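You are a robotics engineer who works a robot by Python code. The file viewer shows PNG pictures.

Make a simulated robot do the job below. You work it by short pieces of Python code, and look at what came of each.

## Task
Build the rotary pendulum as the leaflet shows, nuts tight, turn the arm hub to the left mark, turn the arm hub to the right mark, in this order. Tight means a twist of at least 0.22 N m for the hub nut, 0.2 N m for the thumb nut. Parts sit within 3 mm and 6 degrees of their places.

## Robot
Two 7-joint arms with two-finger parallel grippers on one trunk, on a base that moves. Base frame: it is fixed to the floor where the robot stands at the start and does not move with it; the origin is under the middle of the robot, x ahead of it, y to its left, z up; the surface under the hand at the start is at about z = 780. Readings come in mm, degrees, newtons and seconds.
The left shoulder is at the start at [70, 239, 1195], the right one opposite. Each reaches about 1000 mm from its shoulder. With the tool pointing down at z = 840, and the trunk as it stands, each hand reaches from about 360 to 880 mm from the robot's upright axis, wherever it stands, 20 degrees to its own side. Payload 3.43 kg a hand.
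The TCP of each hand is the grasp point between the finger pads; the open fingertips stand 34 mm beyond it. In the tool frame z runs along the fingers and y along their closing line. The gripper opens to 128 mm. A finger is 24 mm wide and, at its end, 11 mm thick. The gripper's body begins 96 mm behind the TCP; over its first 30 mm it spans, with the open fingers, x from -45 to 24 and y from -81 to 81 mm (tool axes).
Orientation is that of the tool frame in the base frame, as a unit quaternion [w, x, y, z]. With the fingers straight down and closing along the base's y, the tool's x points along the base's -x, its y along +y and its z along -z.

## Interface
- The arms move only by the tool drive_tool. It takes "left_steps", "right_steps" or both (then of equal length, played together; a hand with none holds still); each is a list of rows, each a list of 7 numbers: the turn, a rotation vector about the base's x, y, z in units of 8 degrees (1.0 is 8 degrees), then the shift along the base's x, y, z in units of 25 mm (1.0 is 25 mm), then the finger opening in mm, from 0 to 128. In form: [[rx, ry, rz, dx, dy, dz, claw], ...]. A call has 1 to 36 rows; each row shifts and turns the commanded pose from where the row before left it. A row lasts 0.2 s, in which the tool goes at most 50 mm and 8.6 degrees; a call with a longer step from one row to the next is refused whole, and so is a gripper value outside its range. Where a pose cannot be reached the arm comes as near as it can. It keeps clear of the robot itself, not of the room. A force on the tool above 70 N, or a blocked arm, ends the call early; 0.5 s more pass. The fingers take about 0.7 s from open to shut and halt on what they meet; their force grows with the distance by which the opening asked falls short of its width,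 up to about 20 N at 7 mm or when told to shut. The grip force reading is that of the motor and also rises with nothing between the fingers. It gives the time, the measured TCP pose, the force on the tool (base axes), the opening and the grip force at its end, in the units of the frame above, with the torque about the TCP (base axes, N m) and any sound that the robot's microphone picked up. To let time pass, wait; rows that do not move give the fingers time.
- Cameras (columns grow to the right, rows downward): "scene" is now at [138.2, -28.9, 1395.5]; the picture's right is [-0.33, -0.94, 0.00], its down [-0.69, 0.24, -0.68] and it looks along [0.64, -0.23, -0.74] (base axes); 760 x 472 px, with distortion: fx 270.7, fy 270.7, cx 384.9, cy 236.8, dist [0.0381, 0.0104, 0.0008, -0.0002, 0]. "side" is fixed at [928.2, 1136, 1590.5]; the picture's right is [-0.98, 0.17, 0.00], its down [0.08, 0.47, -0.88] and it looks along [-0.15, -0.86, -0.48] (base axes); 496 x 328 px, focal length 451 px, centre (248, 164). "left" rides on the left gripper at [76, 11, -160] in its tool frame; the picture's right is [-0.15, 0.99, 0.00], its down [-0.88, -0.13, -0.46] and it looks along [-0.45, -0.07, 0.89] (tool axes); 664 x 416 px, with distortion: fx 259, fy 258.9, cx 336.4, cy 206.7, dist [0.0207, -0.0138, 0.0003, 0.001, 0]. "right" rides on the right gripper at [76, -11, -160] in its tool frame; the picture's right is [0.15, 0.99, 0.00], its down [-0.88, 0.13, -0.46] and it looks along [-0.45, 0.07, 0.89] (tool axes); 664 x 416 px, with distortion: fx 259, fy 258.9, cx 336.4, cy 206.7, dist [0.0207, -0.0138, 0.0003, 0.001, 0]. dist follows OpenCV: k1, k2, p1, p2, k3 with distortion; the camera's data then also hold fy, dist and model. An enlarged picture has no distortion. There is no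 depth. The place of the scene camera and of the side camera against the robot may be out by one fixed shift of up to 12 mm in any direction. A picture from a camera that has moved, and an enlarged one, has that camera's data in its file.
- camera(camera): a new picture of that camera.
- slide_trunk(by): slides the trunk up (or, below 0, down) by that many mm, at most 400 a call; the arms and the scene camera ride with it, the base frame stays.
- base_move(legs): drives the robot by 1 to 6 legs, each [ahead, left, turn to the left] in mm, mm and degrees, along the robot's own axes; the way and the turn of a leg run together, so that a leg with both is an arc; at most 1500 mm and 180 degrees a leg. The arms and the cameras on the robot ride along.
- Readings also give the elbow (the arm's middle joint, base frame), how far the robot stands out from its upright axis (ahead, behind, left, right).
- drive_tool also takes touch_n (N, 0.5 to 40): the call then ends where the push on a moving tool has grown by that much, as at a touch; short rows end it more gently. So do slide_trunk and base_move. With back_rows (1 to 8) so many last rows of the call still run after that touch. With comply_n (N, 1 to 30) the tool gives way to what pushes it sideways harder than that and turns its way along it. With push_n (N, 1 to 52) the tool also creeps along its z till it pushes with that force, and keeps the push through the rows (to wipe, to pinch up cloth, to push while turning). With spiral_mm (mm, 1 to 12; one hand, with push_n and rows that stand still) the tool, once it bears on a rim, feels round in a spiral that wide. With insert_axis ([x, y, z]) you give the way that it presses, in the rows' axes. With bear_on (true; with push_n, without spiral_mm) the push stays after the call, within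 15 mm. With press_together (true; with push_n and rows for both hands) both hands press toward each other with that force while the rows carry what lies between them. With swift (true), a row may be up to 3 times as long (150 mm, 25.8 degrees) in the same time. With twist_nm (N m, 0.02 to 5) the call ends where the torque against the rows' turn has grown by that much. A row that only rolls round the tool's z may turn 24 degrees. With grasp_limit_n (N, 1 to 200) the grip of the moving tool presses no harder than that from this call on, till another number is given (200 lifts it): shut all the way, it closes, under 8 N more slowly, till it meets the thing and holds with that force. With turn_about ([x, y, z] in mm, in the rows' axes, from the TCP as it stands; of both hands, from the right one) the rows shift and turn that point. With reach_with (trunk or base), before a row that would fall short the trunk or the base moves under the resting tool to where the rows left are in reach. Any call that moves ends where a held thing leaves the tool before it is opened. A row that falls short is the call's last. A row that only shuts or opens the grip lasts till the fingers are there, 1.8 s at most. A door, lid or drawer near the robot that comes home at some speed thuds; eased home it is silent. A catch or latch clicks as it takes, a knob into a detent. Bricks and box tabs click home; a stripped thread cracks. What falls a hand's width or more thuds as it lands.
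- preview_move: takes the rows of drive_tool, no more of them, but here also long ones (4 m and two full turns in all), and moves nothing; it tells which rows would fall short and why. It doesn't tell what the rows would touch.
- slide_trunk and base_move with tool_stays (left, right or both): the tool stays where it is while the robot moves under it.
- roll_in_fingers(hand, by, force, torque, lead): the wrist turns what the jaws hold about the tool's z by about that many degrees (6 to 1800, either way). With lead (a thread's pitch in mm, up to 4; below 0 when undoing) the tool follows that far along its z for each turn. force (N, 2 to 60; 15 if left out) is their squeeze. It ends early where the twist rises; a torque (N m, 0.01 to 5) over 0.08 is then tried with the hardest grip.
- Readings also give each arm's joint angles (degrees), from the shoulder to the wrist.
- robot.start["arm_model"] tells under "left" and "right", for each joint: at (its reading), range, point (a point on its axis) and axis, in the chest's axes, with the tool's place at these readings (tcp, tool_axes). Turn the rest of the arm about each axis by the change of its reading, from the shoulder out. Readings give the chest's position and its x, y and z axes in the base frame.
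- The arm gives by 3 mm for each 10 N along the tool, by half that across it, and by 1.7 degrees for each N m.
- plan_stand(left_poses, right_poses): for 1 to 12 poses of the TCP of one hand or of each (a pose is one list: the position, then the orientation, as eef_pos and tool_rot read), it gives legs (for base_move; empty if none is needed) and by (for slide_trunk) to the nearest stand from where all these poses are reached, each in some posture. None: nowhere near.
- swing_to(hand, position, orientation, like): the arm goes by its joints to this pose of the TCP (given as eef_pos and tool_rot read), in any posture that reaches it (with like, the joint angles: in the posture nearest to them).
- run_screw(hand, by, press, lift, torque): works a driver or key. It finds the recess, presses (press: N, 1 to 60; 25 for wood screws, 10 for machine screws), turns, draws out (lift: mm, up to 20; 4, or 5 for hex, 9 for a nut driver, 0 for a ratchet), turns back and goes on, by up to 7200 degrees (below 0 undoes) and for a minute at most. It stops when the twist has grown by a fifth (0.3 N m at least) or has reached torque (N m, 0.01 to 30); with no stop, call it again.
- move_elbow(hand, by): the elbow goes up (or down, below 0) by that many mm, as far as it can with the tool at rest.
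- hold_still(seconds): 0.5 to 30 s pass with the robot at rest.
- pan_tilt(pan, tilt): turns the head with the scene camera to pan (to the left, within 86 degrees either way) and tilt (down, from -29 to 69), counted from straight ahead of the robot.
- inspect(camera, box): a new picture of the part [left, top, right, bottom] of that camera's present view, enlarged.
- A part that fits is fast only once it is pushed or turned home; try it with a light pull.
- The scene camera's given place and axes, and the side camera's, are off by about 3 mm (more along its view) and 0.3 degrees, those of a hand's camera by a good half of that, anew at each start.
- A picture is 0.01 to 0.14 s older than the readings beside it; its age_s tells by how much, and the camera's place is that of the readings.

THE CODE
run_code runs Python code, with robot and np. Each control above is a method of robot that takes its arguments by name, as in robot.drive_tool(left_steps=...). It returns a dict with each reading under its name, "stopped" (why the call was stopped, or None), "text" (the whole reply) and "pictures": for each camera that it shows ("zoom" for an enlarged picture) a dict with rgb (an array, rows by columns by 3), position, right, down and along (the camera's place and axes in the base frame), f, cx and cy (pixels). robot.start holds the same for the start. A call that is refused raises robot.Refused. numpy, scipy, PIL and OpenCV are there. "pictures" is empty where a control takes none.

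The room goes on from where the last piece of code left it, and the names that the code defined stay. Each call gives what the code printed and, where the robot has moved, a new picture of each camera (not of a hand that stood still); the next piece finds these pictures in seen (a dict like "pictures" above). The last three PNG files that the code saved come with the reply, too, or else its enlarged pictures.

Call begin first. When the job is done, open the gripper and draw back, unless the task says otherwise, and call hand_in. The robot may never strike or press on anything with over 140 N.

Request:
begin()

```text
The code runs in /workdir/runs/start0.
time: 0.0
left_eef_pos: [607.2, 263.4, 1304.5]
left_tool_rot: [0.001, 0.0, 1.0, 0.0]
left_wrist_force: [0.0, -0.1, 0.0]
left_torque: [0.03, -0.01, -0.03]
left_gripper_width: 127.9
left_finger_force: 0.0
left_joint angles: [121.5, 36.3, -87.0, 78.8, -67.7, 115.2, -131.7]
left_elbow: [377.1, 468.2, 1386.9]
right_eef_pos: [406.3, -175.1, 1290.0]
right_tool_rot: [0.0, 0.0, 1.0, 0.0]
right_wrist_force: [-0.3, 0.5, -0.2]
right_torque: [-0.05, 0.01, 0.01]
right_gripper_width: 128.2
right_finger_force: 0.0
right_joint angles: [115.9, 36.7, -63.9, 114.8, -50.1, 115.0, -87.5]
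right_elbow: [387.9, -472.5, 1365.9]
trunk travel left (down, up): [-675.0, 265.0]
robot x, y, heading: [0.9, 1.2, 0.2]
stands out: [665.0, 299.0, 543.0, 552.0]
chest position: [4.7, -1.0, 1193.6]
chest axes: [[1.0, 0.0, -0.004], [0.0, 1.0, -0.0002], [0.004, 0.0002, 1.0]]
head pan, tilt: [-19.4, 47.2]
at 0 s; pictures: scene, right, left, side
```

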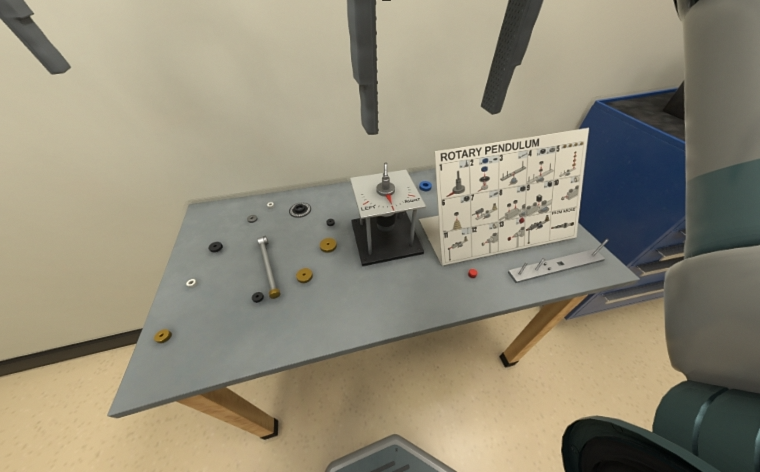

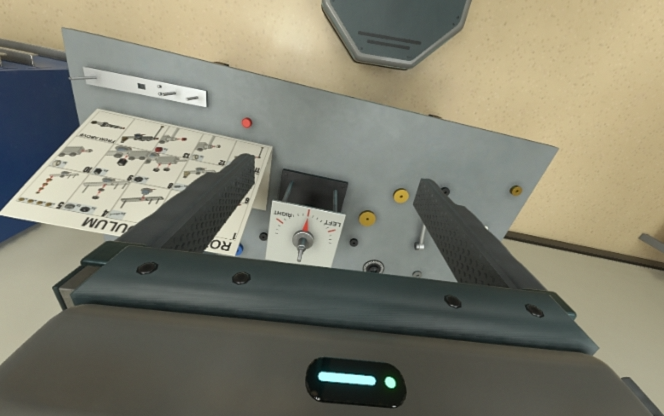

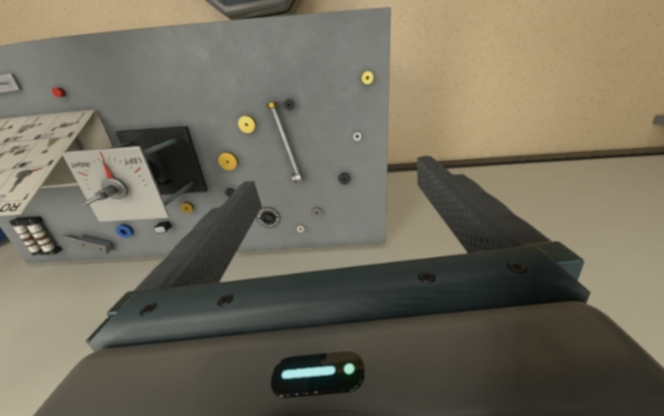

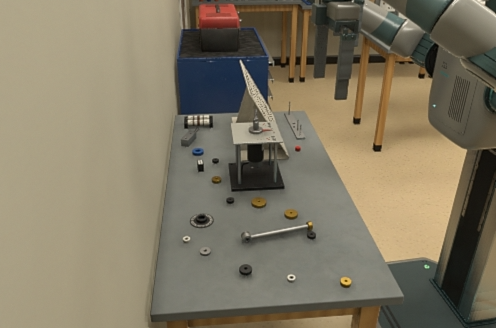

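```python
from PIL import Image
import time
def save(p,name):
    Image.fromarray(np.asarray(p['rgb']).astype(np.uint8)).save(name)
r=robot.inspect(camera='scene',box=[425,120,600,270])
print(r['text']); z=r['pictures']['zoom']; print(z['rgb'].shape,z.keys())
save(z,'z0.png')
print(robot.start.keys())
print(robot.start['arm_model'])
```

```text
3.17 times; it has an f, cx and cy of its own
(473, 760, 3) dict_keys(['position', 'right', 'down', 'along', 'f', 'cx', 'cy', 'age_s', 'rgb'])
dict_keys(['stopped', 'text', 'time', 'left_eef_pos', 'left_tool_rot', 'left_wrist_force', 'left_torque', 'left_gripper_width', 'left_finger_force', 'left_joint angles', 'left_elbow', 'right_eef_pos', 'right_tool_rot', 'right_wrist_force', 'right_torque', 'right_gripper_width', 'right_finger_force', 'right_joint angles', 'right_elbow', 'trunk travel left (down, up)', 'robot x, y, heading', 'stands out', 'chest position', 'chest axes', 'head pan, tilt', 'pictures', 'arm_model'])
{'left': {'at': [121.52, 36.32, -87.05, 78.84, -67.73, 115.2, -131.73], 'range': [[-66.0, 170.0], [-23.0, 147.0], [-147.0, 147.0], [2.0, 144.0], [-164.0, 164.0], [-115.0, 115.0], [-172.0, 172.0]], 'point': [[65.3, 163.1, 0.6], [65.3, 239.3, 0.7], [153.3, 315.4, 55.2], [374.3, 466.7, 193.9], [457.8, 418.1, 251.6], [595.1, 263.6, 350.1], [595.5, 263.6, 295.1]], 'axis': [[0.0, -1.0, -0.0002], [-0.5262, -0.0001, 0.8504], [-0.6851, -0.5923, -0.424], [0.5514, -0.0413, -0.8332], [-0.5996, 0.6748, -0.4303], [0.7457, 0.6662, 0.0056], [-0.0075, 0.0, 1.0]], 'slides': [False, False, False, False, False, False, False], 'tcp': [596.8, 263.6, 114.1], 'tool_axes': [[-1.0, -0.0007, -0.0075], [-0.0007, 1.0, 0.0], [0.0075, 0.0, -1.0]]}, 'right': {'at': [115.95, 36.69, -63.91, 114.84, -50.09, 115.01, -87.54], 'range': [[-66.0, 170.0],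 [-23.0, 147.0], [-147.0, 147.0], [2.0, 144.0], [-164.0, 164.0], [-115.0, 115.0], [-172.0, 172.0]], 'point': [[65.3, -163.5, 0.6], [65.3, -239.6, 0.6], [157.7, -316.4, 46.0], [382.9, -472.1, 172.7], [403.7, -382.5, 237.5], [394.3, -175.5, 334.7], [394.6, -175.4, 279.7]], 'axis': [[0.0, -1.0, -0.0002], [0.4411, 0.0001, -0.8975], [0.7196, -0.5976, 0.3536], [-0.632, -0.3528, 0.69], [-0.0414, 0.9045, 0.4245], [-0.9991, -0.0424, -0.0069], [0.0068, 0.0022, -1.0]], 'slides': [False, False, False, False, False, False, False], 'tcp': [395.9, -175.0, 98.7], 'tool_axes': [[-1.0, 0.0006, -0.0068], [0.0006, 1.0, 0.0022], [0.0068, 0.0022, -1.0]]}}
at 0 s; pictures: z0.png
```

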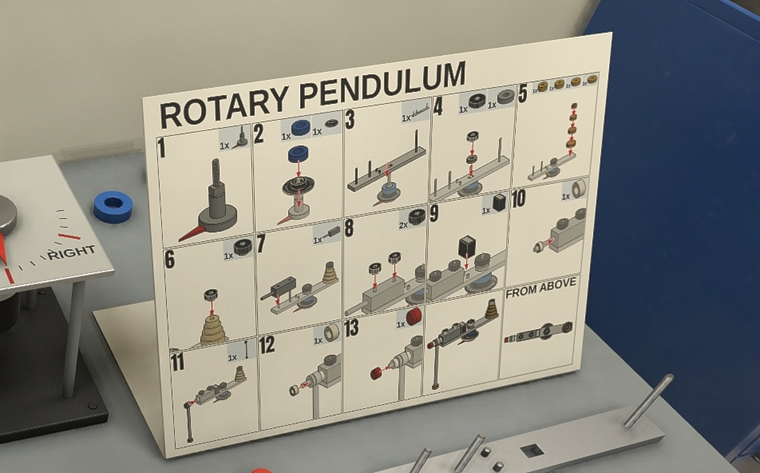

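```python
def zoom(cam,box,name):
    r=robot.inspect(camera=cam,box=list(map(int,box))); z=r['pictures']['zoom']; save(z,name); return z
zoom('scene',[435,140,525,200],'z0.png')
zoom('scene',[505,130,595,190],'z1.png')
zoom('scene',[435,185,525,265],'z2.png')
```

```text
at 0 s; pictures: z0.png, z1.png, z2.png
```

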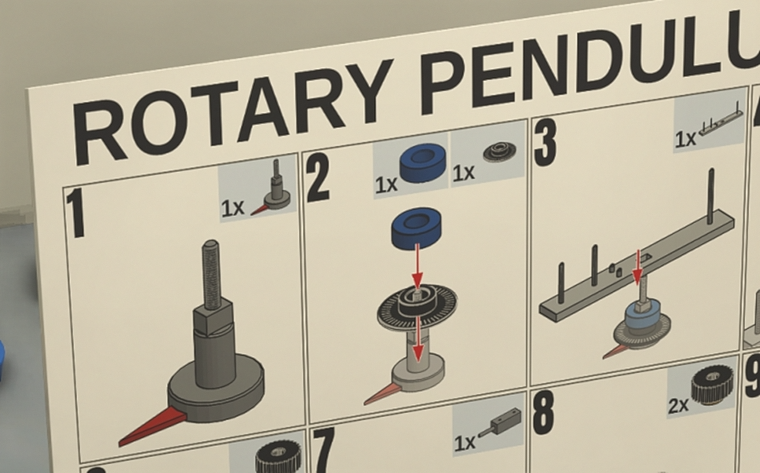

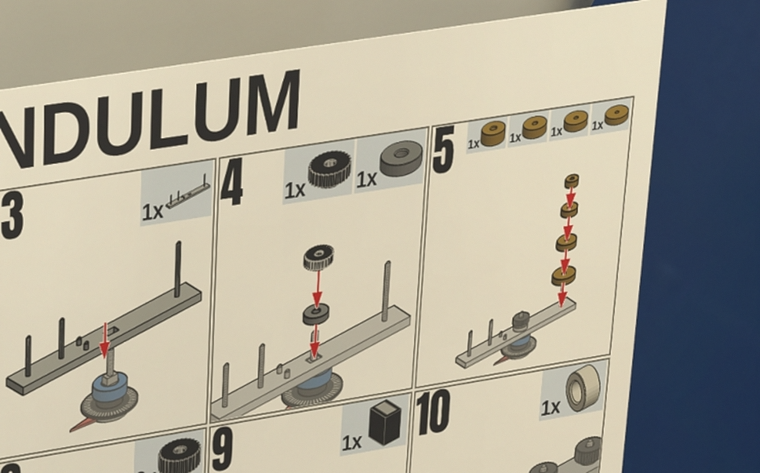

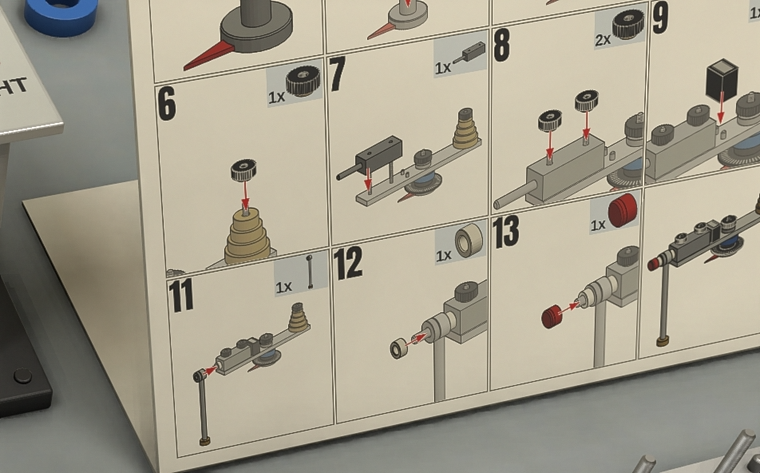

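```python
zoom('scene',[500,175,590,255],'z0.png')
zoom('scene',[140,190,350,350],'z1.png')
zoom('side',[150,90,370,300],'z2.png')
```

```text
at 0 s; pictures: z0.png, z1.png, z2.png
```

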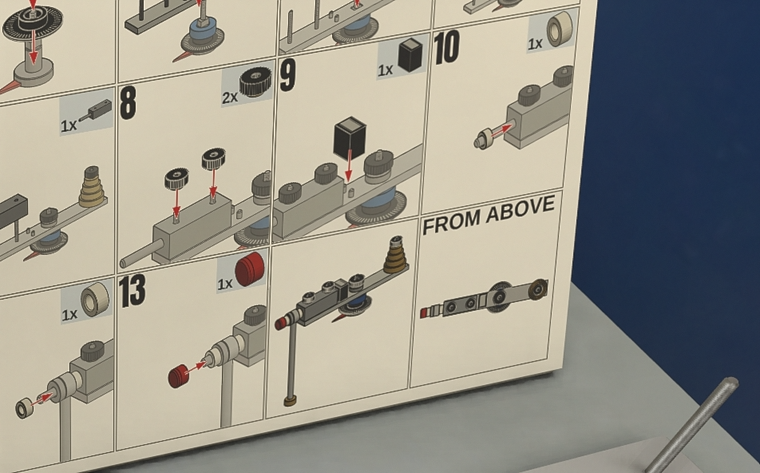

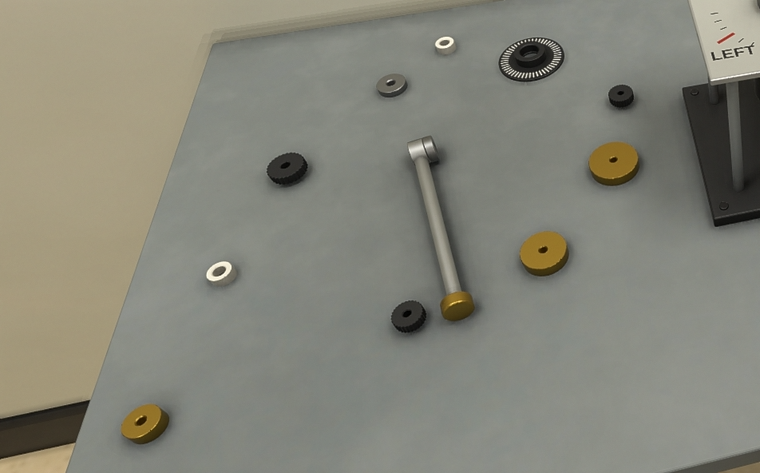

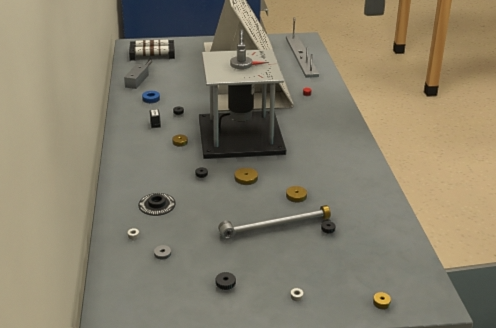

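```python
import cv2
from scipy.spatial.transform import Rotation as Rot
print({k:v for k,v in robot.start['pictures']['left'].items() if k!='rgb'})
def ray(p,u,v):
    f=p['f']; fy=p.get('fy',f)
    if p.get('dist') is not None:
        K=np.array([[f,0,p['cx']],[0,fy,p['cy']],[0,0,1.]])
        x,y=cv2.undistortPoints(np.array([[[u,v]]],float),K,np.array(p['dist'],float))[0,0]
    else:
        x=(u-p['cx'])/f; y=(v-p['cy'])/fy
    d=np.array(p['along'])+x*np.array(p['right'])+y*np.array(p['down'])
    return np.array(p['position'],float),d/np.linalg.norm(d)
def onz(p,u,v,z):
    o,d=ray(p,u,v); return o+d*(z-o[2])/d[2]
def proj(p,P):
    P=np.atleast_2d(np.array(P,float))-np.array(p['position'])
    c=np.stack([P@np.array(p['right']),P@np.array(p['down']),P@np.array(p['along'])],1)
    f=p['f']; fy=p.get('fy',f)
    K=np.array([[f,0,p['cx']],[0,fy,p['cy']],[0,0,1.]])
    d=np.array(p['dist'],float) if p.get('dist') is not None else np.zeros(5)
    uv,_=cv2.projectPoints(c,np.zeros(3),np.zeros(3),K,d)
    return uv[:,0,:].squeeze()
def tri(obs):
    A=np.zeros((3,3));b=np.zeros(3);R=[]
    for p,u,v in obs:
        o,d=ray(p,u,v); M=np.eye(3)-np.outer(d,d); A+=M; b+=M@o; R.append((o,M))
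    X=np.linalg.solve(A,b)
    return X,[round(float(np.linalg.norm(M@(X-o))),2) for o,M in R]
np.set_printoptions(precision=2,suppress=True)
zl=zoom('left',[0,120,240,270],'z0.png')
zl2=zoom('left',[180,60,400,250],'z1.png')
zs=zoom('side',[170,100,290,200],'z2.png')
```

```text
{'position': array([ 531.2,  275.2, 1462.5]), 'right': array([ 0.1469,  0.9891, -0.0011]), 'down': array([ 0.8811, -0.1304,  0.4547]), 'along': array([ 0.4496, -0.0678, -0.8907]), 'f': 259.0, 'cx': 336.4, 'cy': 206.7, 'fy': 258.9, 'dist': array([ 0.0207, -0.0138,  0.0003,  0.001 ,  0.    ]), 'model': 'radial', 'age_s': 0.04}
at 0 s; pictures: z0.png, z1.png, z2.png
```

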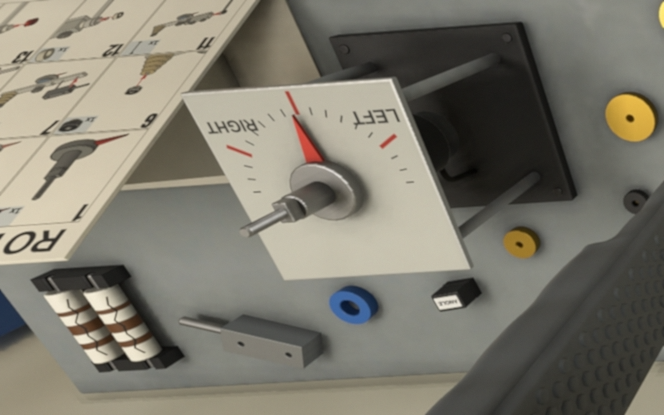

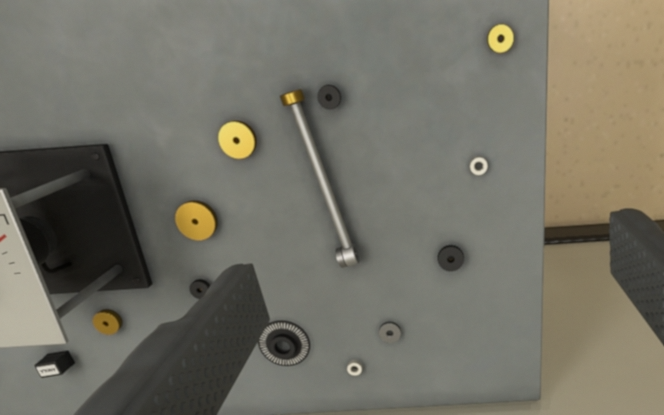

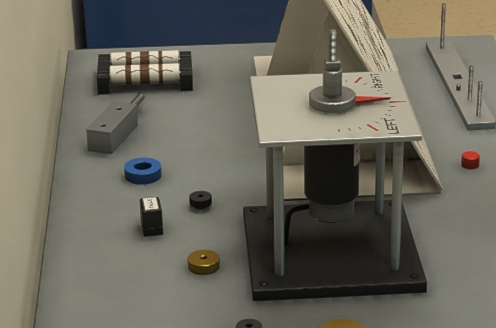

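```python
S=robot.start['pictures']
L,Sc,Sd,Rr=S['left'],S['scene'],S['side'],S['right']
items={
'brassA':[(L,367,77),(Sc,163,335),(Sd,346,281),(Rr,516,190)],
'brassB':[(L,246,124),(Sc,304,274),(Sd,291,213),(Rr,401,196)],
'brassC':[(L,227,161),(Sc,328,244),(Sd,259,201),(Rr,367,218)],
'brassD':[(L,186,208),(Sd,216,179)],
'nut1':[(L,289,104),(Sc,257,296),(Sd,311,234)],
'nutH':[(L,344,178),(Sc,215,246),(Sd,245,268)],
'nut2':[(L,230,191),(Sc,330,222),(Sd,230,200)],
'white1':[(L,357,136),(Sc,191,282),(Sd,291,277)],
'white2':[(L,301,229),(Sc,270,204),(Sd,186,239)],
'washer':[(L,317,211),(Sc,252,218),(Sd,205,250)],
'disc':[(L,268,217),(Sc,300,209),(Sd,201,218)],
'blue':[(L,124,230),(Sc,425,185),(Sd,197,151)],
'red':[(L,58,91),(Sc,473,272),(Sd,297,148),(Rr,247,122)],
'pendhead':[(L,296,178),(Sc,263,241),(Sd,246,236)],
'pendbob':[(L,272,105),(Sc,274,293),(Sd,310,226)],
'shafttop':[(L,87,203),(Sc,386,163),(Rr,299,261)],
}
for k,o in items.items():
    X,e=tri(o); print(k,X,e)
for n,uv in dict(a=(108,416),b=(189,201),c=(640,280)).items(): print(n,onz(Sc,*uv,780))
print(onz(Sc,510,275,785),onz(Sc,603,255,785))
print('leaflet',onz(Sc,443,265,780),onz(Sc,578,237,780))
print('base',onz(Sc,362,266,780),onz(Sc,424,254,780))
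print('block',onz(L,92,243,790),'sensor',onz(L,163,227,790),'rack',onz(L,33,235,790), 'nut3',onz(Sd,215,160,785))
```

```text
brassA [543.08 344.54 792.51] [4.71, 2.16, 2.6, 3.84]
brassB [603.62  36.2  793.62] [3.69, 1.24, 2.75, 1.58]
brassC [687.23 -43.7  794.17] [4.21, 2.32, 2.12, 2.48]
brassD [ 806.33 -204.16  796.04] [1.92, 1.92]
nut1 [574.92 152.83 797.02] [2.4, 0.83, 1.92]
nutH [782.83 258.44 797.09] [0.51, 1.04, 1.45]
nut2 [776.43 -67.61 792.85] [2.87, 3.02, 1.23]
white1 [674.85 307.23 794.08] [2.46, 0.65, 2.83]
white2 [927.79 104.74 792.34] [2.21, 3.72, 3.29]
washer [877.3  162.78 790.9 ] [3.01, 3.57, 0.82]
disc [875.32  13.61 790.1 ] [3.86, 2.75, 1.59]
blue [ 854.84 -434.25  790.24] [5.61, 4.52, 1.83]
red [ 464.64 -390.6   789.73] [4.7, 6.19, 2.32, 3.87]
pendhead [759.62 130.14 798.59] [3.72, 1.21, 2.63]
pendbob [568.95 113.37 796.97] [4.81, 0.66, 4.87]
shafttop [ 673.1  -214.67 1034.51] [3.72, 6.78, 3.5]
a [418.25 411.64 780.  ]
b [1050.96  359.68  780.  ]
c [ 307.58 -795.27  780.  ]
[ 424.27 -487.65  785.  ] [ 398.7  -773.24  785.  ]
leaflet [ 515.89 -336.19  780.  ] [ 477.73 -769.55  780.  ]
base [ 587.86 -120.05  780.  ] [ 569.64 -302.66  780.  ]
block [ 884.57 -550.73  790.  ] sensor [ 861.96 -304.9   790.  ] rack [ 830.06 -719.42  790.  ] nut3 [ 791.47 -360.49  785.  ]
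at 0 s; pictures: none, as the robot has not moved
```

```python
ST=dict(robot.start)
GR={'left':128.,'right':128.}
def upd(r):
    for k,v in r.items():
        if k not in('pictures',): ST[k]=v
    return r
def q2R(q): return Rot.from_quat([q[1],q[2],q[3],q[0]])
def R2q(R):
    x,y,z,w=R.as_quat(); return [float(w),float(x),float(y),float(z)]
R0=q2R([0,0,1,0])
def Rz(a): return Rot.from_euler('z',a,degrees=True)
def Ry(a): return Rot.from_euler('y',a,degrees=True)
def Rx(a): return Rot.from_euler('x',a,degrees=True)
def down(yaw=0,pitch=0):
    # pitch>0: fingers lean to point toward +x (before yaw)
    return Rz(yaw)*Ry(-pitch)*R0
def pose(h): return np.array(ST[h+'_eef_pos'],float),q2R(ST[h+'_tool_rot'])
def rows_to(h,p,R=None,g=None,mm=35,deg=7,start=None,n=None):
    p0,Ra=pose(h) if start is None else start
    p=p0 if p is None else np.array(p,float); R=Ra if R is None else R
    g=GR[h] if g is None else g
    rv=(R*Ra.inv()).as_rotvec(degrees=True); d=p-p0
    if n is None: n=max(1,int(np.ceil(np.linalg.norm(d)/mm)),int(np.ceil(np.linalg.norm(rv)/deg)))
    return [[*map(float,rv/n/8),*map(float,d/n/25),float(g)] for _ in range(n)]
def show(h,r=None):
    p,R=pose(h); z=R.apply([0,0,1]); y=R.apply([0,1,0])
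    print(h,'p',p,'z',np.round(z,3).tolist(),'y',np.round(y,3).tolist(),'F',ST[h+'_wrist_force'],'T',ST[h+'_torque'],'w',ST[h+'_gripper_width'],'gf',ST[h+'_finger_force'],'| stop:',ST.get('stopped'))
def extra(r):
    keys=('time','left_','right_','trunk travel','robot x','stands out','chest','head pan')
    s=[l for l in r['text'].split('\n') if not l.startswith(keys)]
    if s: print('   >>',' | '.join(s))
def drive(h,rows,**kw):
    r=None
    for i in range(0,len(rows),36):
        r=upd(robot.drive_tool(**{h+'_steps':rows[i:i+36]},**kw))
        GR[h]=rows[min(i+35,len(rows)-1)][6]
        extra(r)
        if r['stopped']: break
    return r
def move(h,p=None,R=None,g=None,mm=35,deg=7,fix=0,quiet=False,**kw):
    r=drive(h,rows_to(h,p,R,g,mm,deg),**kw)
    for i in range(fix):
        if r['stopped']: break
        p0,Ra=pose(h)
        if (p is not None and np.linalg.norm(p0-p)>0.25) or (R is not None and (R*Ra.inv()).magnitude()>0.003):
            r=drive(h,rows_to(h,p,R,g,mm,deg))
    if not quiet: show(h)
    return r
def rel(h,d,**kw): return move(h,pose(h)[0]+np.array(d,float),**kw)
def grip(h,g,**kw):
    r=drive(h,[[0,0,0,0,0,0,float(g)]],**kw); show(h); return r
def prev(h,p,R):
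    r=robot.preview_move(**{h+'_steps':rows_to(h,p,R,mm=60,deg=15)}); print(r['text'])
def cam(c): return robot.camera(camera=c)['pictures'][c]
prev('left',[620,200,1000],down(0))
prev('right',[420,-520,1080],down(0,20))
r=upd(robot.hold_still(seconds=0.5)); print(r['text'])
```

```text
every row is in reach
every row is in reach
time: 0.5
left_eef_pos: [607.4, 263.1, 1304.6]
left_tool_rot: [0.0, 0.0, 1.0, 0.0]
left_wrist_force: [0.0, -0.4, -0.4]
left_mean force: [0.07, 0.19, 0.18]
left_torque: [-0.01, -0.01, 0.02]
left_gripper_width: 127.9
left_finger_force: 0.1
left_joint angles: [121.5, 36.3, -87.1, 78.7, -67.7, 115.2, -131.8]
left_elbow: [381.6, 467.4, 1386.6]
right_eef_pos: [406.5, -175.5, 1290.2]
right_tool_rot: [0.0, 0.0, 1.0, 0.0]
right_wrist_force: [0.8, -0.3, -0.8]
right_mean force: [0.18, -0.44, -0.26]
right_torque: [0.0, 0.03, 0.01]
right_gripper_width: 128.2
right_finger_force: 0.0
right_joint angles: [115.9, 36.7, -63.9, 114.8, -50.0, 115.1, -87.6]
right_elbow: [387.9, -472.5, 1365.9]
trunk travel left (down, up): [-675.0, 265.0]
robot x, y, heading: [0.9, 1.2, 0.2]
stands out: [666.0, 299.0, 542.0, 553.0]
chest position: [4.8, -1.1, 1193.6]
chest axes: [[1.0, 0.0, -0.004], [0.0, 1.0, -0.0001], [0.004, 0.0001, 1.0]]
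head pan, tilt: [-19.4, 47.2]
at 1 s; pictures: scene, side
```

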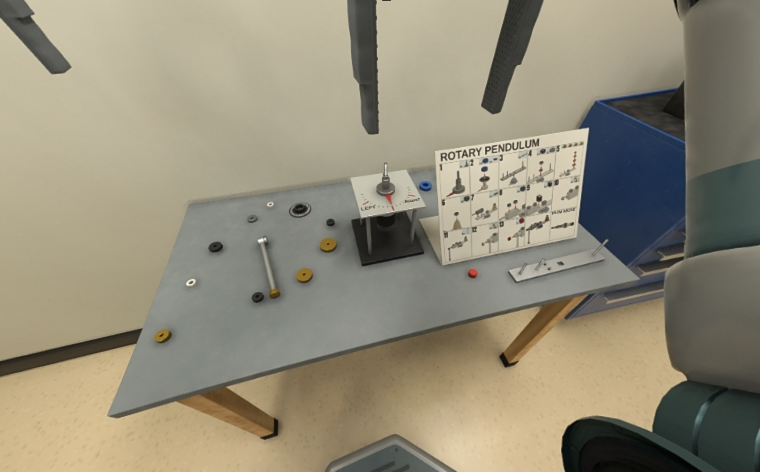

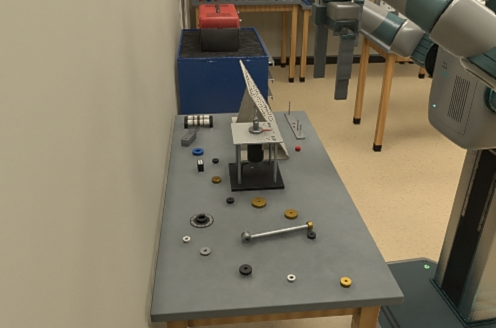

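```python
print(tri([(Sc,435,151),(Sd,248,79),(L,20,214)]))
print(tri([(Sc,589,128),(Sd,241,60),(Rr,0,216)]))
move('left',[680,170,1020],down(0))
move('right',[400,-540,1200],down(0,0))
move('right',[400,-540,1010],down(0,25))
```

```text
(array([ 663.21, -335.66, 1069.87]), [15.9, 30.88, 20.77])
(array([ 627.88, -752.07, 1051.91]), [11.71, 2.16, 11.72])
   >> left joints allow a turn about the tool's z of: [40.0, -310.0]
left p [ 680.   169.5 1018.5] z [0.0, 0.0, -1.0] y [0.0, 1.0, 0.0] F [0.0, 0.3, 0.2] T [0.02, 0.03, -0.02] w 127.9 gf 0.0 | stop: None
   >> right joints allow a turn about the tool's z of: [320.0, -20.0]
right p [ 400.8 -539.8 1198.1] z [-0.004, 0.006, -1.0] y [0.0, 1.0, 0.006] F [0.6, -0.3, 0.2] T [-0.01, 0.0, 0.0] w 128.2 gf 0.2 | stop: None
   >> right joints allow a turn about the tool's z of: [330.0, -10.0]
right p [ 397.6 -543.7 1012.3] z [0.427, -0.005, -0.904] y [-0.001, 1.0, -0.006] F [0.0, 0.3, -0.5] T [0.0, 0.0, -0.03] w 128.2 gf 0.1 | stop: None
at 9 s; pictures: scene, right, left, side
```

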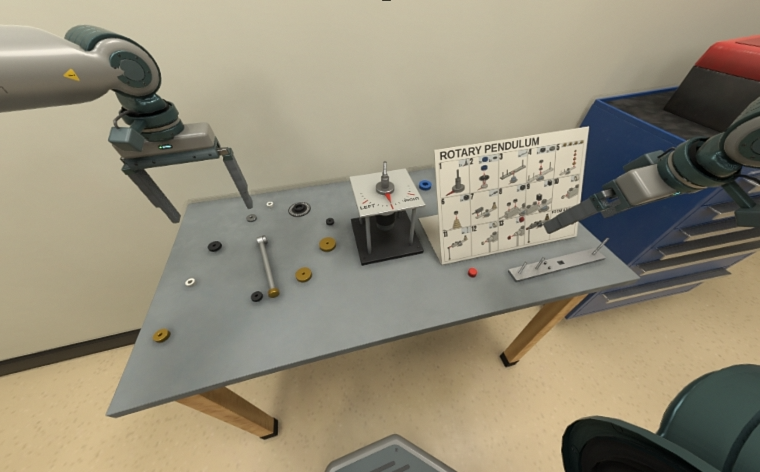

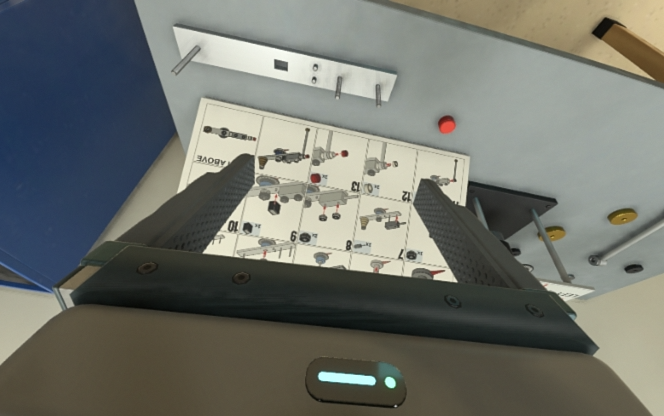

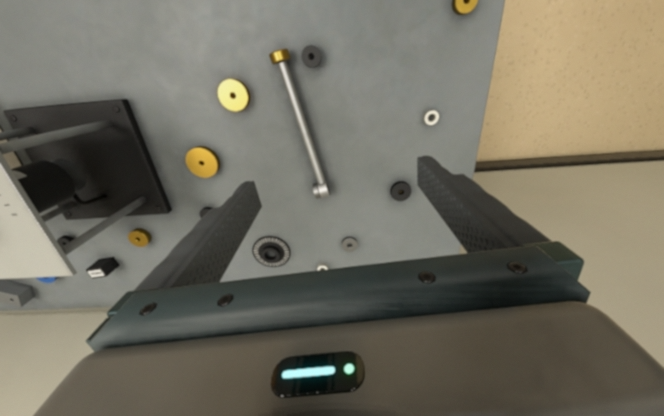

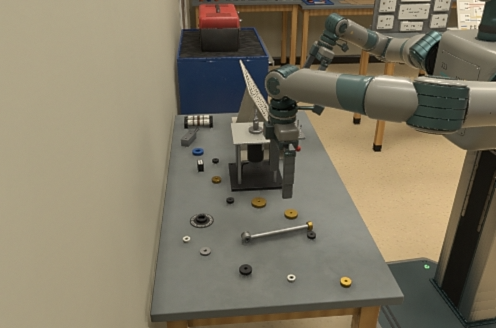

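```python
def zoomr(cam,box,name):
    z=zoom(cam,box,name); Image.open(name).rotate(180).save(name); return z
zoomr('right',[195,110,315,185],'z0.png')
zoomr('right',[300,135,470,215],'z1.png')
zbar=zoom('right',[160,10,410,130],'z2.png')
```

```text
at 9 s; pictures: z0.png, z1.png, z2.png
```

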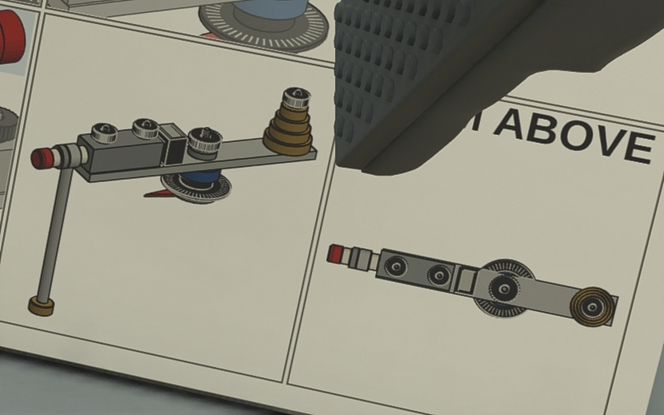

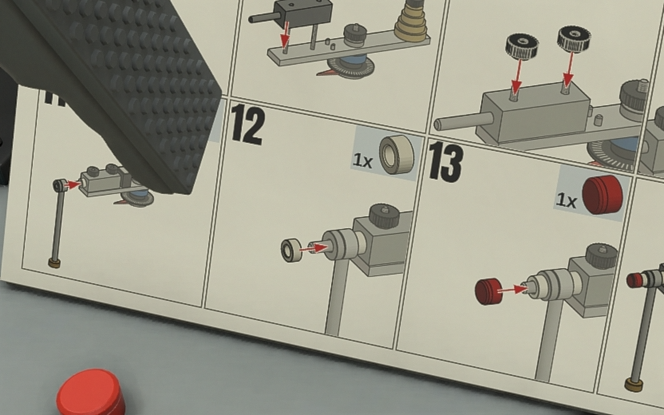

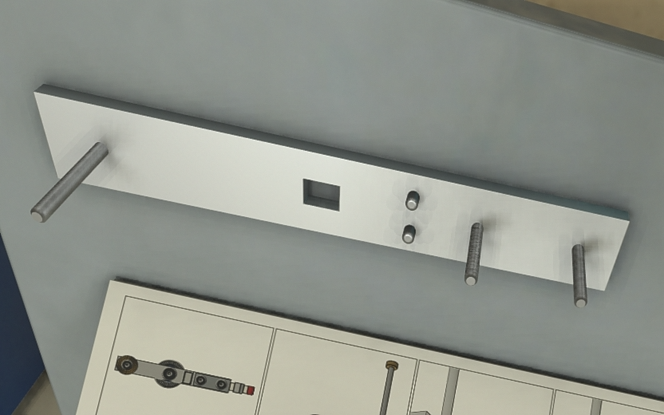

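```python
zoomr('right',[255,135,315,172],'z0.png')
zoomr('right',[335,145,415,200],'z1.png')
zoomr('right',[235,180,335,250],'z2.png')
```

```text
at 9 s; pictures: z0.png, z1.png, z2.png
```

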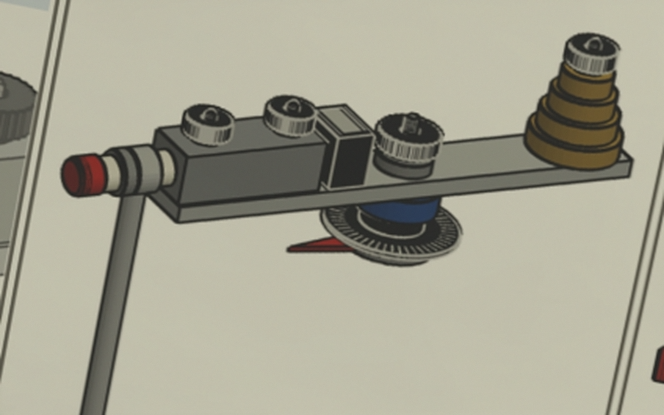

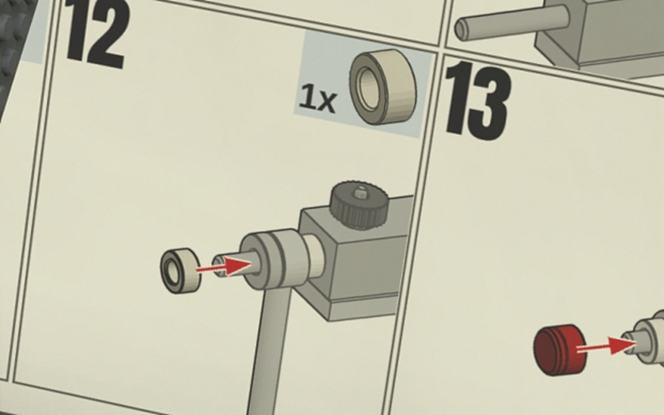

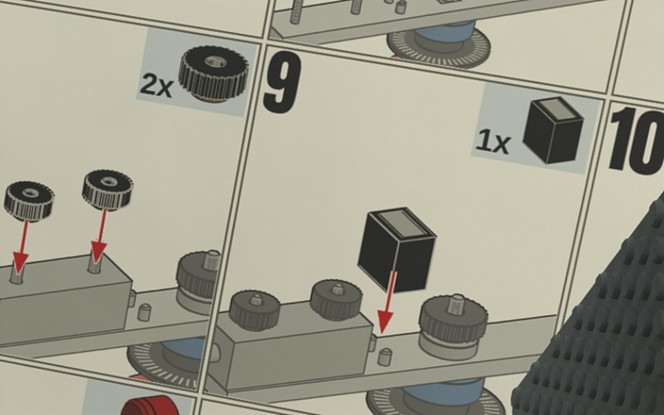

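```python
zA=zoom('left',[260,160,420,280],'z0.png')
zB=zoom('left',[200,30,360,130],'z1.png')
zC=zoom('left',[20,200,180,300],'z2.png')
```

```text
at 9 s; pictures: z0.png, z1.png, z2.png
```

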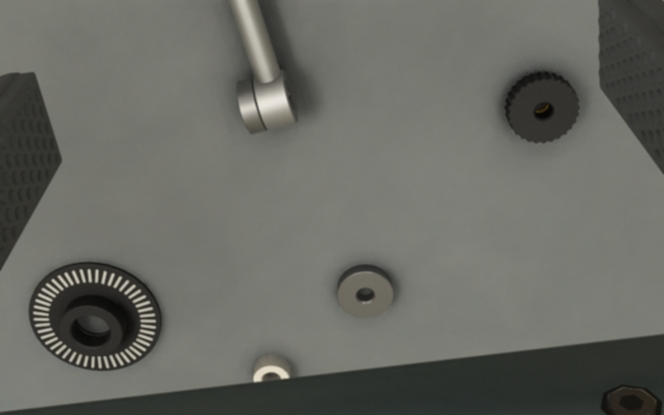

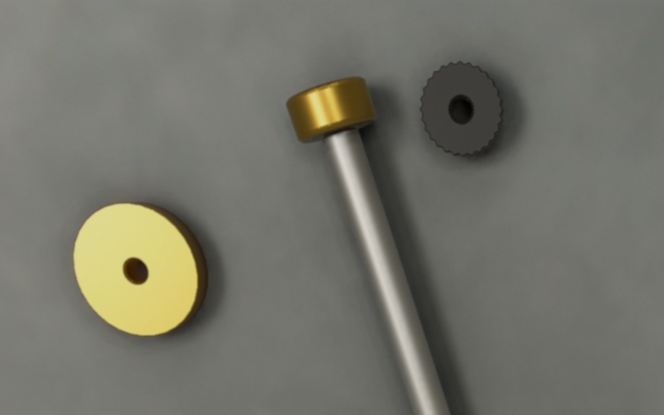

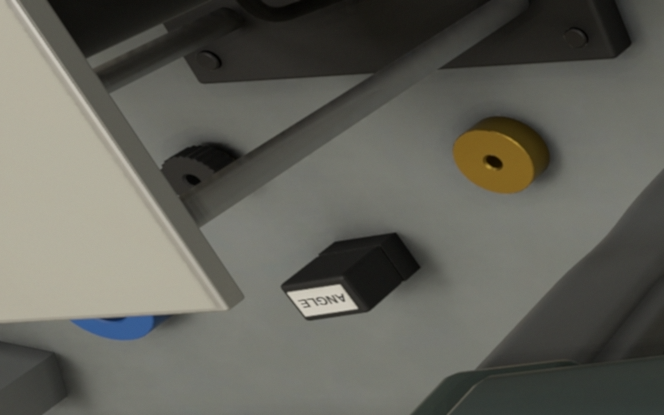

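```python
move('right',[380,-450,1200],down(0,0))
move('left',[600,250,1180],down(0))
r=upd(robot.base_move(legs=[[130,-190,0]])); print(r['text'])
r=upd(robot.pan_tilt(pan=0,tilt=45))
```

```text
>> right joints allow a turn about the tool's z of: [310.0, -40.0]
right p [ 383.6 -445.3 1199.1] z [-0.006, 0.004, -1.0] y [0.004, 1.0, 0.004] F [-0.1, -0.7, -0.5] T [-0.03, 0.04, -0.02] w 128.2 gf 0.1 | stop: None
   >> left joints allow a turn about the tool's z of: [50.0, -310.0]
left p [ 599.2  252.1 1182. ] z [0.0, 0.0, -1.0] y [0.0, 1.0, 0.0] F [-0.8, -0.5, 0.0] T [0.03, -0.02, 0.01] w 127.9 gf 0.1 | stop: None
time: 16.2
left_eef_pos: [723.2, 62.9, 1182.7]
left_tool_rot: [0.0, -0.001, 1.0, 0.0]
left_wrist_force: [-0.4, 0.3, 1.0]
left_torque: [-0.03, 0.01, 0.01]
left_gripper_width: 127.9
left_finger_force: 0.0
left_joint angles: [119.9, 41.4, -100.2, 94.6, -67.1, 98.0, -127.2]
left_elbow: [493.4, 306.9, 1361.1]
right_eef_pos: [508.4, -634.0, 1199.2]
right_tool_rot: [-0.001, 0.002, 1.0, 0.0]
right_wrist_force: [0.0, 1.5, -0.4]
right_torque: [0.0, 0.03, -0.01]
right_gripper_width: 128.2
right_finger_force: 0.0
right_joint angles: [147.0, 76.6, -112.0, 120.9, -61.0, 111.9, -132.3]
right_elbow: [276.1, -838.0, 1293.8]
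trunk travel left (down, up): [-675.0, 265.0]
robot x, y, heading: [125.6, -189.9, 0.3]
stands out: [653.0, 299.0, 577.0, 728.0]
chest position: [129.6, -190.7, 1194.7]
chest axes: [[1.0, 0.0019, -0.0029], [-0.0019, 1.0, 0.0004], [0.0029, -0.0004, 1.0]]
head pan, tilt: [-19.4, 47.2]
at 17 s; pictures: scene, right, left, side
```

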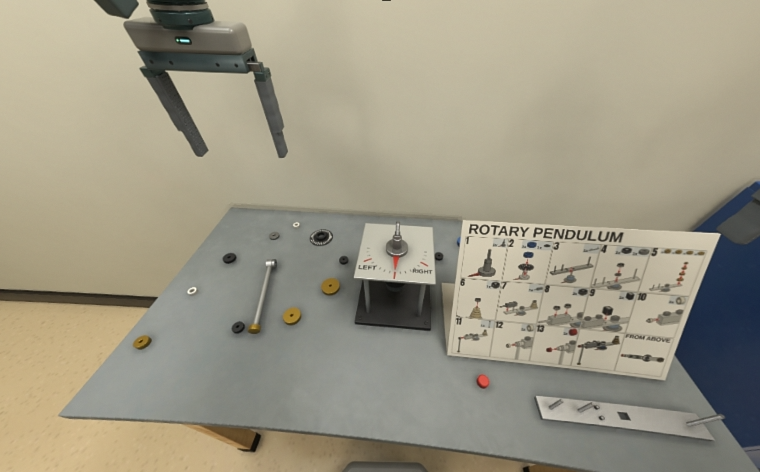

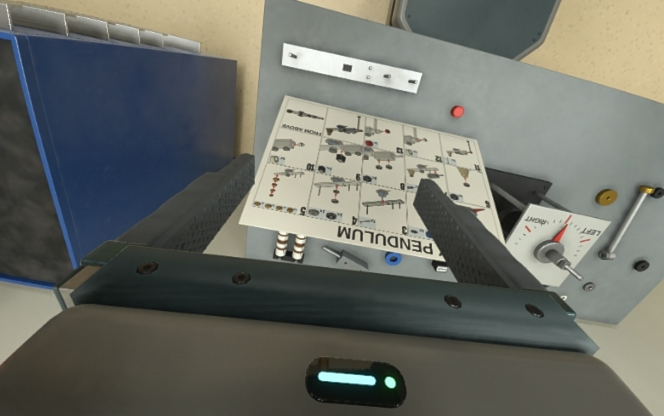

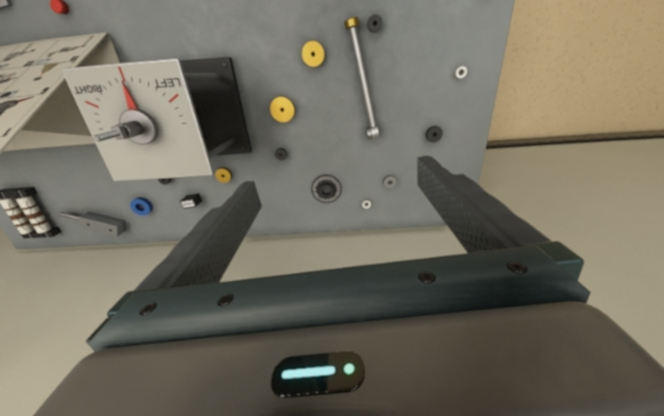

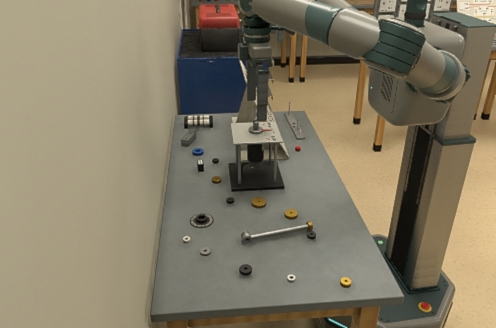

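```python
from PIL import ImageDraw
from scipy.optimize import least_squares
from scipy import ndimage as ndi
CAL={'left':np.zeros(6),'right':np.zeros(6),'scene':np.zeros(6),'side':np.zeros(6)}
SZ={'left':(664,416),'right':(664,416),'scene':(760,472),'side':(496,328)}
def corr(p,c):
    q=dict(p); raw=p.get('raw') or {k:np.array(p[k],float) for k in('position','right','down','along')}
    M=np.stack([raw['right'],raw['down'],raw['along']],1)
    U,_,Vt=np.linalg.svd(M); M=U@Vt
    q['raw']=raw
    q['position']=raw['position']+M@c[:3]
    M2=M@Rot.from_rotvec(c[3:],degrees=True).as_matrix()
    q['right'],q['down'],q['along']=M2[:,0],M2[:,1],M2[:,2]
    return q
def cam(c):
    p=corr(robot.camera(camera=c)['pictures'][c],CAL[c]); p['cam']=c; return p
def look(c,P,half,name=None,full=None):
    p=cam(c) if full is None else full
    u,v=proj(p,P); d=(np.array(P)-p['position'])@p['along']
    W,H=SZ[c]; hh=max(half*p['f']/d,H/12); hw=hh*W/H
    hw=min(hw,W/2);hh=min(hh,H/2)
    u=np.clip(u,hw,W-hw); v=np.clip(v,hh,H-hh)
    z=robot.inspect(camera=c,box=[int(round(u-hw)),int(round(v-hh)),int(round(u+hw)),int(round(v+hh))])['pictures']['zoom']
    z=corr(z,CAL[c]); z['cam']=c
    if name: save(z,name)
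    return z
def sample(p,P):
    sh=P.shape[:-1]; P=P.reshape(-1,3)
    if p.get('dist') is None:
        Q=P-p['position']; w=Q@p['along']
        uv=np.stack([p['f']*(Q@p['right'])/w+p['cx'],p.get('fy',p['f'])*(Q@p['down'])/w+p['cy']],1)
    else: uv=proj(p,P)
    im=np.asarray(p['rgb']).astype(np.float32)
    out=np.stack([ndi.map_coordinates(im[...,k],[uv[:,1]-PO,uv[:,0]-PO],order=1,mode='constant') for k in range(3)],-1)
    return out.reshape(*sh,3)
PO=0.0
def rect(p,C,half,name=None,N=600,circles=(),pts=(),grid=10,gain=1.0):
    # top view: picture up = +x, picture left = +y
    C=np.array(C,float); t=np.linspace(half,-half,N)
    X,Y=np.meshgrid(t,t,indexing='ij')
    im=sample(p,np.stack([C[0]+X,C[1]+Y,C[2]+0*X],-1))
    if name:
        I=Image.fromarray(np.clip(255*(im/255)**(1/gain),0,255).astype(np.uint8)); D=ImageDraw.Draw(I); s=(N-1)/(2*half)
        f=lambda x,y:((half-(y-C[1]))*s,(half-(x-C[0]))*s)
        if grid:
            for x in np.arange(np.ceil((C[0]-half)/grid)*grid,C[0]+half,grid):
                v=f(x,0)[1]; D.line([0,v,8,v],fill='cyan'); D.text((10,v-5),'%g'%x,fill='cyan')
                for y in np.arange(np.ceil((C[1]-half)/grid)*grid,C[1]+half,grid):
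                    u,v=f(x,y); D.line([u-2,v,u+2,v],fill='cyan'); D.line([u,v-2,u,v+2],fill='cyan')
            for y in np.arange(np.ceil((C[1]-half)/grid)*grid,C[1]+half,grid):
                u=f(0,y)[0]; D.line([u,0,u,8],fill='cyan'); D.text((u-10,10),'%g'%y,fill='cyan')
        for x,y,r in circles:
            u,v=f(x,y)
            for a in np.arange(0,360,10):
                uu,vv=u+r*s*np.cos(np.radians(a)),v+r*s*np.sin(np.radians(a)); D.ellipse([uu-1,vv-1,uu+1,vv+1],fill='red')
        for x,y in pts:
            u,v=f(x,y); D.line([u-5,v,u+5,v],fill='red'); D.line([u,v-5,u,v+5],fill='red')
        I.save(name)
    return im,t
def fitc(xy):
    A=np.c_[2*xy,np.ones(len(xy))]; s=np.linalg.lstsq(A,(xy**2).sum(1),rcond=None)[0]
    x0=np.r_[s[:2],np.sqrt(s[2]+s[0]**2+s[1]**2)]
    r=least_squares(lambda x:np.linalg.norm(xy-x[:2],axis=1)-x[2],x0,loss='cauchy',f_scale=0.1)
    return r.x,np.median(abs(r.fun))
def circ(p,C,r,dl=2.0,it=3,ang=None):
    C=np.array(C,float)
    a=np.radians(np.arange(0,360,4) if ang is None else ang)
    for k in range(it):
        t=np.arange(-dl,dl,0.05); U=np.stack([np.cos(a),np.sin(a),0*a],1)
        im=sample(p,C+U[:,None,:]*(r+t)[None,:,None])
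        g=np.linalg.norm(ndi.gaussian_filter1d(im,3,axis=1,order=1),axis=2)
        xy=C[:2]+U[:,:2]*(r+t[g.argmax(1)])[:,None]
        x,e=fitc(xy); C[:2]=x[:2]; r=x[2]; dl=max(dl*0.55,0.5)
    return C,round(float(r),2),round(float(e),3)
move('left',[850,15,900],down(0))
z=look('left',[875,14,785],45,'z0.png'); f=cam('left')
print(z['along'],f['along'],z['f'],z['cx'],z['cy'])
_=rect(z,[875,14,784],45,'z1.png')
```

```text
>> left joints allow a turn about the tool's z of: [30.0, -320.0]
left p [847.8  14.8 899.1] z [-0.004, 0.0, -1.0] y [0.0, 1.0, 0.0] F [-0.1, -0.2, 0.2] T [0.02, -0.01, 0.01] w 127.9 gf 0.1 | stop: None
[ 0.45 -0.07 -0.89] [ 0.45 -0.07 -0.89] 1356.3 315.9 355.0
at 20 s; pictures: scene, left, side, z0.png, z1.png
```

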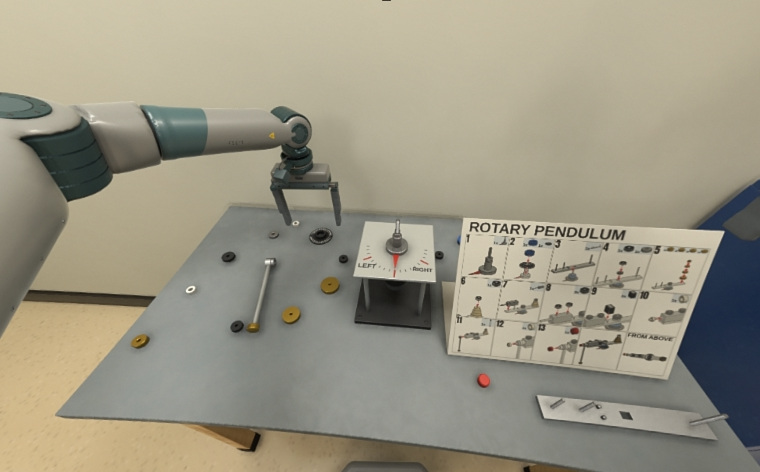

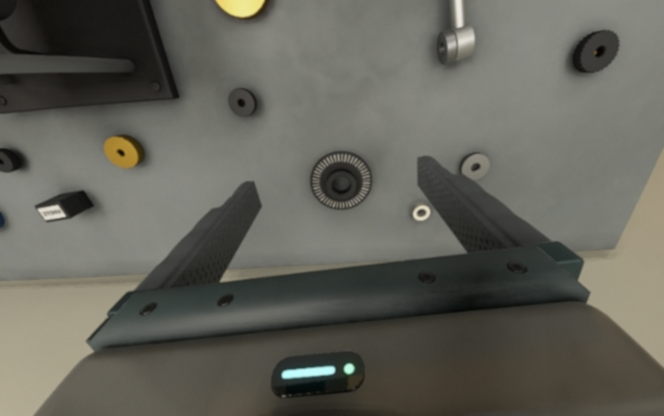

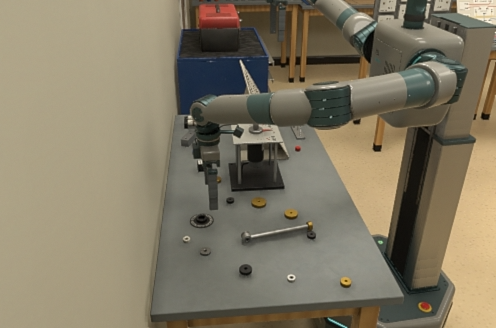

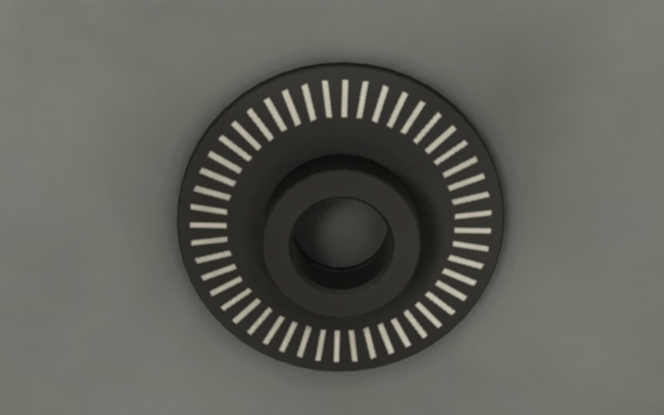

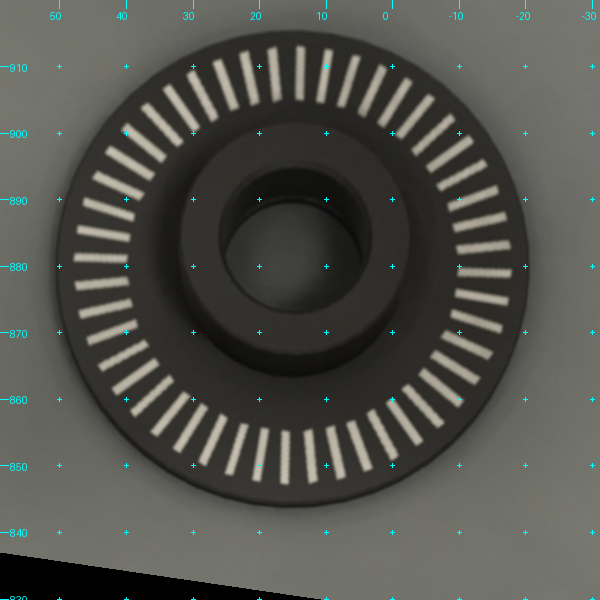

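```python
def stripes(z,C):
    im,t=rect(z,C,42,N=700)
    g=im.mean(2); X,Y=np.meshgrid(t,t,indexing='ij')
    sm=ndi.grey_opening(g,size=(25,25)); m=(g-sm)>0.45*np.percentile(g-sm,98)
    lab,n=ndi.label(m); P=[]
    for i in range(1,n+1):
        k=lab==i; a=k.sum()*(t[0]-t[1])**2
        if 5<a<16: P.append([C[0]+X[k].mean(),C[1]+Y[k].mean()])
    P=np.array(P); x,e=fitc(P)
    ok=abs(np.linalg.norm(P-x[:2],axis=1)-x[2])<0.6
    P=P[ok]; x,e=fitc(P)
    return x,e,P
calL=[]
def calshot(h,L_,C):
    z=look(h,C,48); x,e,P=stripes(z,C); L_.append((z,P,C[2],pose(h))); print(x,round(e,3),len(P))
Cd=[880,15,784]
calshot('left',calL,Cd)
for p,yaw in [([860,20,850],0),([800,40,960],0),([850,40,900],45),([860,10,860],90),([850,70,950],90),([860,30,900],135),([860,15,860],180),([850,60,940],180)]:
    move('left',p,down(yaw),quiet=True)
    try: calshot('left',calL,Cd)
    except Exception as e: print('fail',e)
    show('left')
```

```text
[880.22  15.08  28.88] 0.038 48
   >> left joints allow a turn about the tool's z of: [30.0, -320.0]
[880.71  15.93  28.82] 0.052 48
left p [860.   19.1 850.3] z [0.0, 0.0, -1.0] y [-0.004, 1.0, 0.0] F [-0.7, 0.1, -1.2] T [0.0, 0.02, 0.01] w 127.9 gf 0.1 | stop: None
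   >> left joints allow a turn about the tool's z of: [40.0, -310.0]
[880.83  15.34  28.86] 0.039 48
left p [801.   40.9 958.7] z [0.002, 0.002, -1.0] y [0.006, 1.0, 0.002] F [0.4, 0.3, -0.8] T [0.0, 0.02, -0.05] w 127.9 gf 0.1 | stop: None
   >> left joints allow a turn about the tool's z of: [80.0, -270.0]
[880.83  17.34  28.77] 0.042 48
left p [850.8  38.7 903.3] z [0.0, 0.0, -1.0] y [-0.711, 0.704, 0.0] F [-1.4, -0.2, -1.0] T [0.02, 0.02, -0.02] w 127.9 gf 0.0 | stop: None
   >> left joints allow a turn about the tool's z of: [120.0, -230.0]
[881.36  16.43  28.67] 0.042 48
left p [859.2  12.1 857.7] z [0.003, 0.003, -1.0] y [-1.0, 0.006, -0.003] F [0.2, 0.1, -0.4] T [-0.01, -0.02, 0.04] w 127.9 gf 0.1 | stop: None
   >> left joints allow a turn about the tool's z of: [120.0, -230.0]
[880.62  16.89  28.79] 0.039 48
left p [852.2  68.2 950.8] z [-0.003, -0.006, -1.0] y [-1.0, -0.003, 0.003] F [0.0, -1.0, -0.8] T [-0.01, 0.0, 0.01] w 127.9 gf 0.1 | stop: None
   >> left joints allow a turn about the tool's z of: [160.0, -180.0]
[881.5   15.64  28.74] 0.042 48
left p [858.2  30.9 898.8] z [-0.006, 0.007, -1.0] y [-0.709, -0.705, -0.001] F [0.8, 0.1, -0.2] T [0.01, 0.02, -0.02] w 127.9 gf 0.1 | stop: None
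   >> left joints allow a turn about the tool's z of: [210.0, -140.0]
[879.59  15.37  28.79] 0.04 48
left p [860.7  14.  861. ] z [0.002, 0.006, -1.0] y [0.002, -1.0, -0.006] F [0.5, 0.5, 0.0] T [0.01, 0.02, 0.02] w 127.9 gf 0.1 | stop: None
   >> left joints allow a turn about the tool's z of: [210.0, -140.0]
[880.01  16.07  28.86] 0.04 48
left p [850.1  59.4 938.6] z [0.004, -0.004, -1.0] y [-0.0, -1.0, 0.004] F [1.1, -0.1, 0.3] T [-0.01, 0.01, -0.01] w 127.9 gf 0.1 | stop: None
at 33 s; pictures: scene, left, side, 058_zoom.png, 061_zoom.png, 064_zoom.png
```

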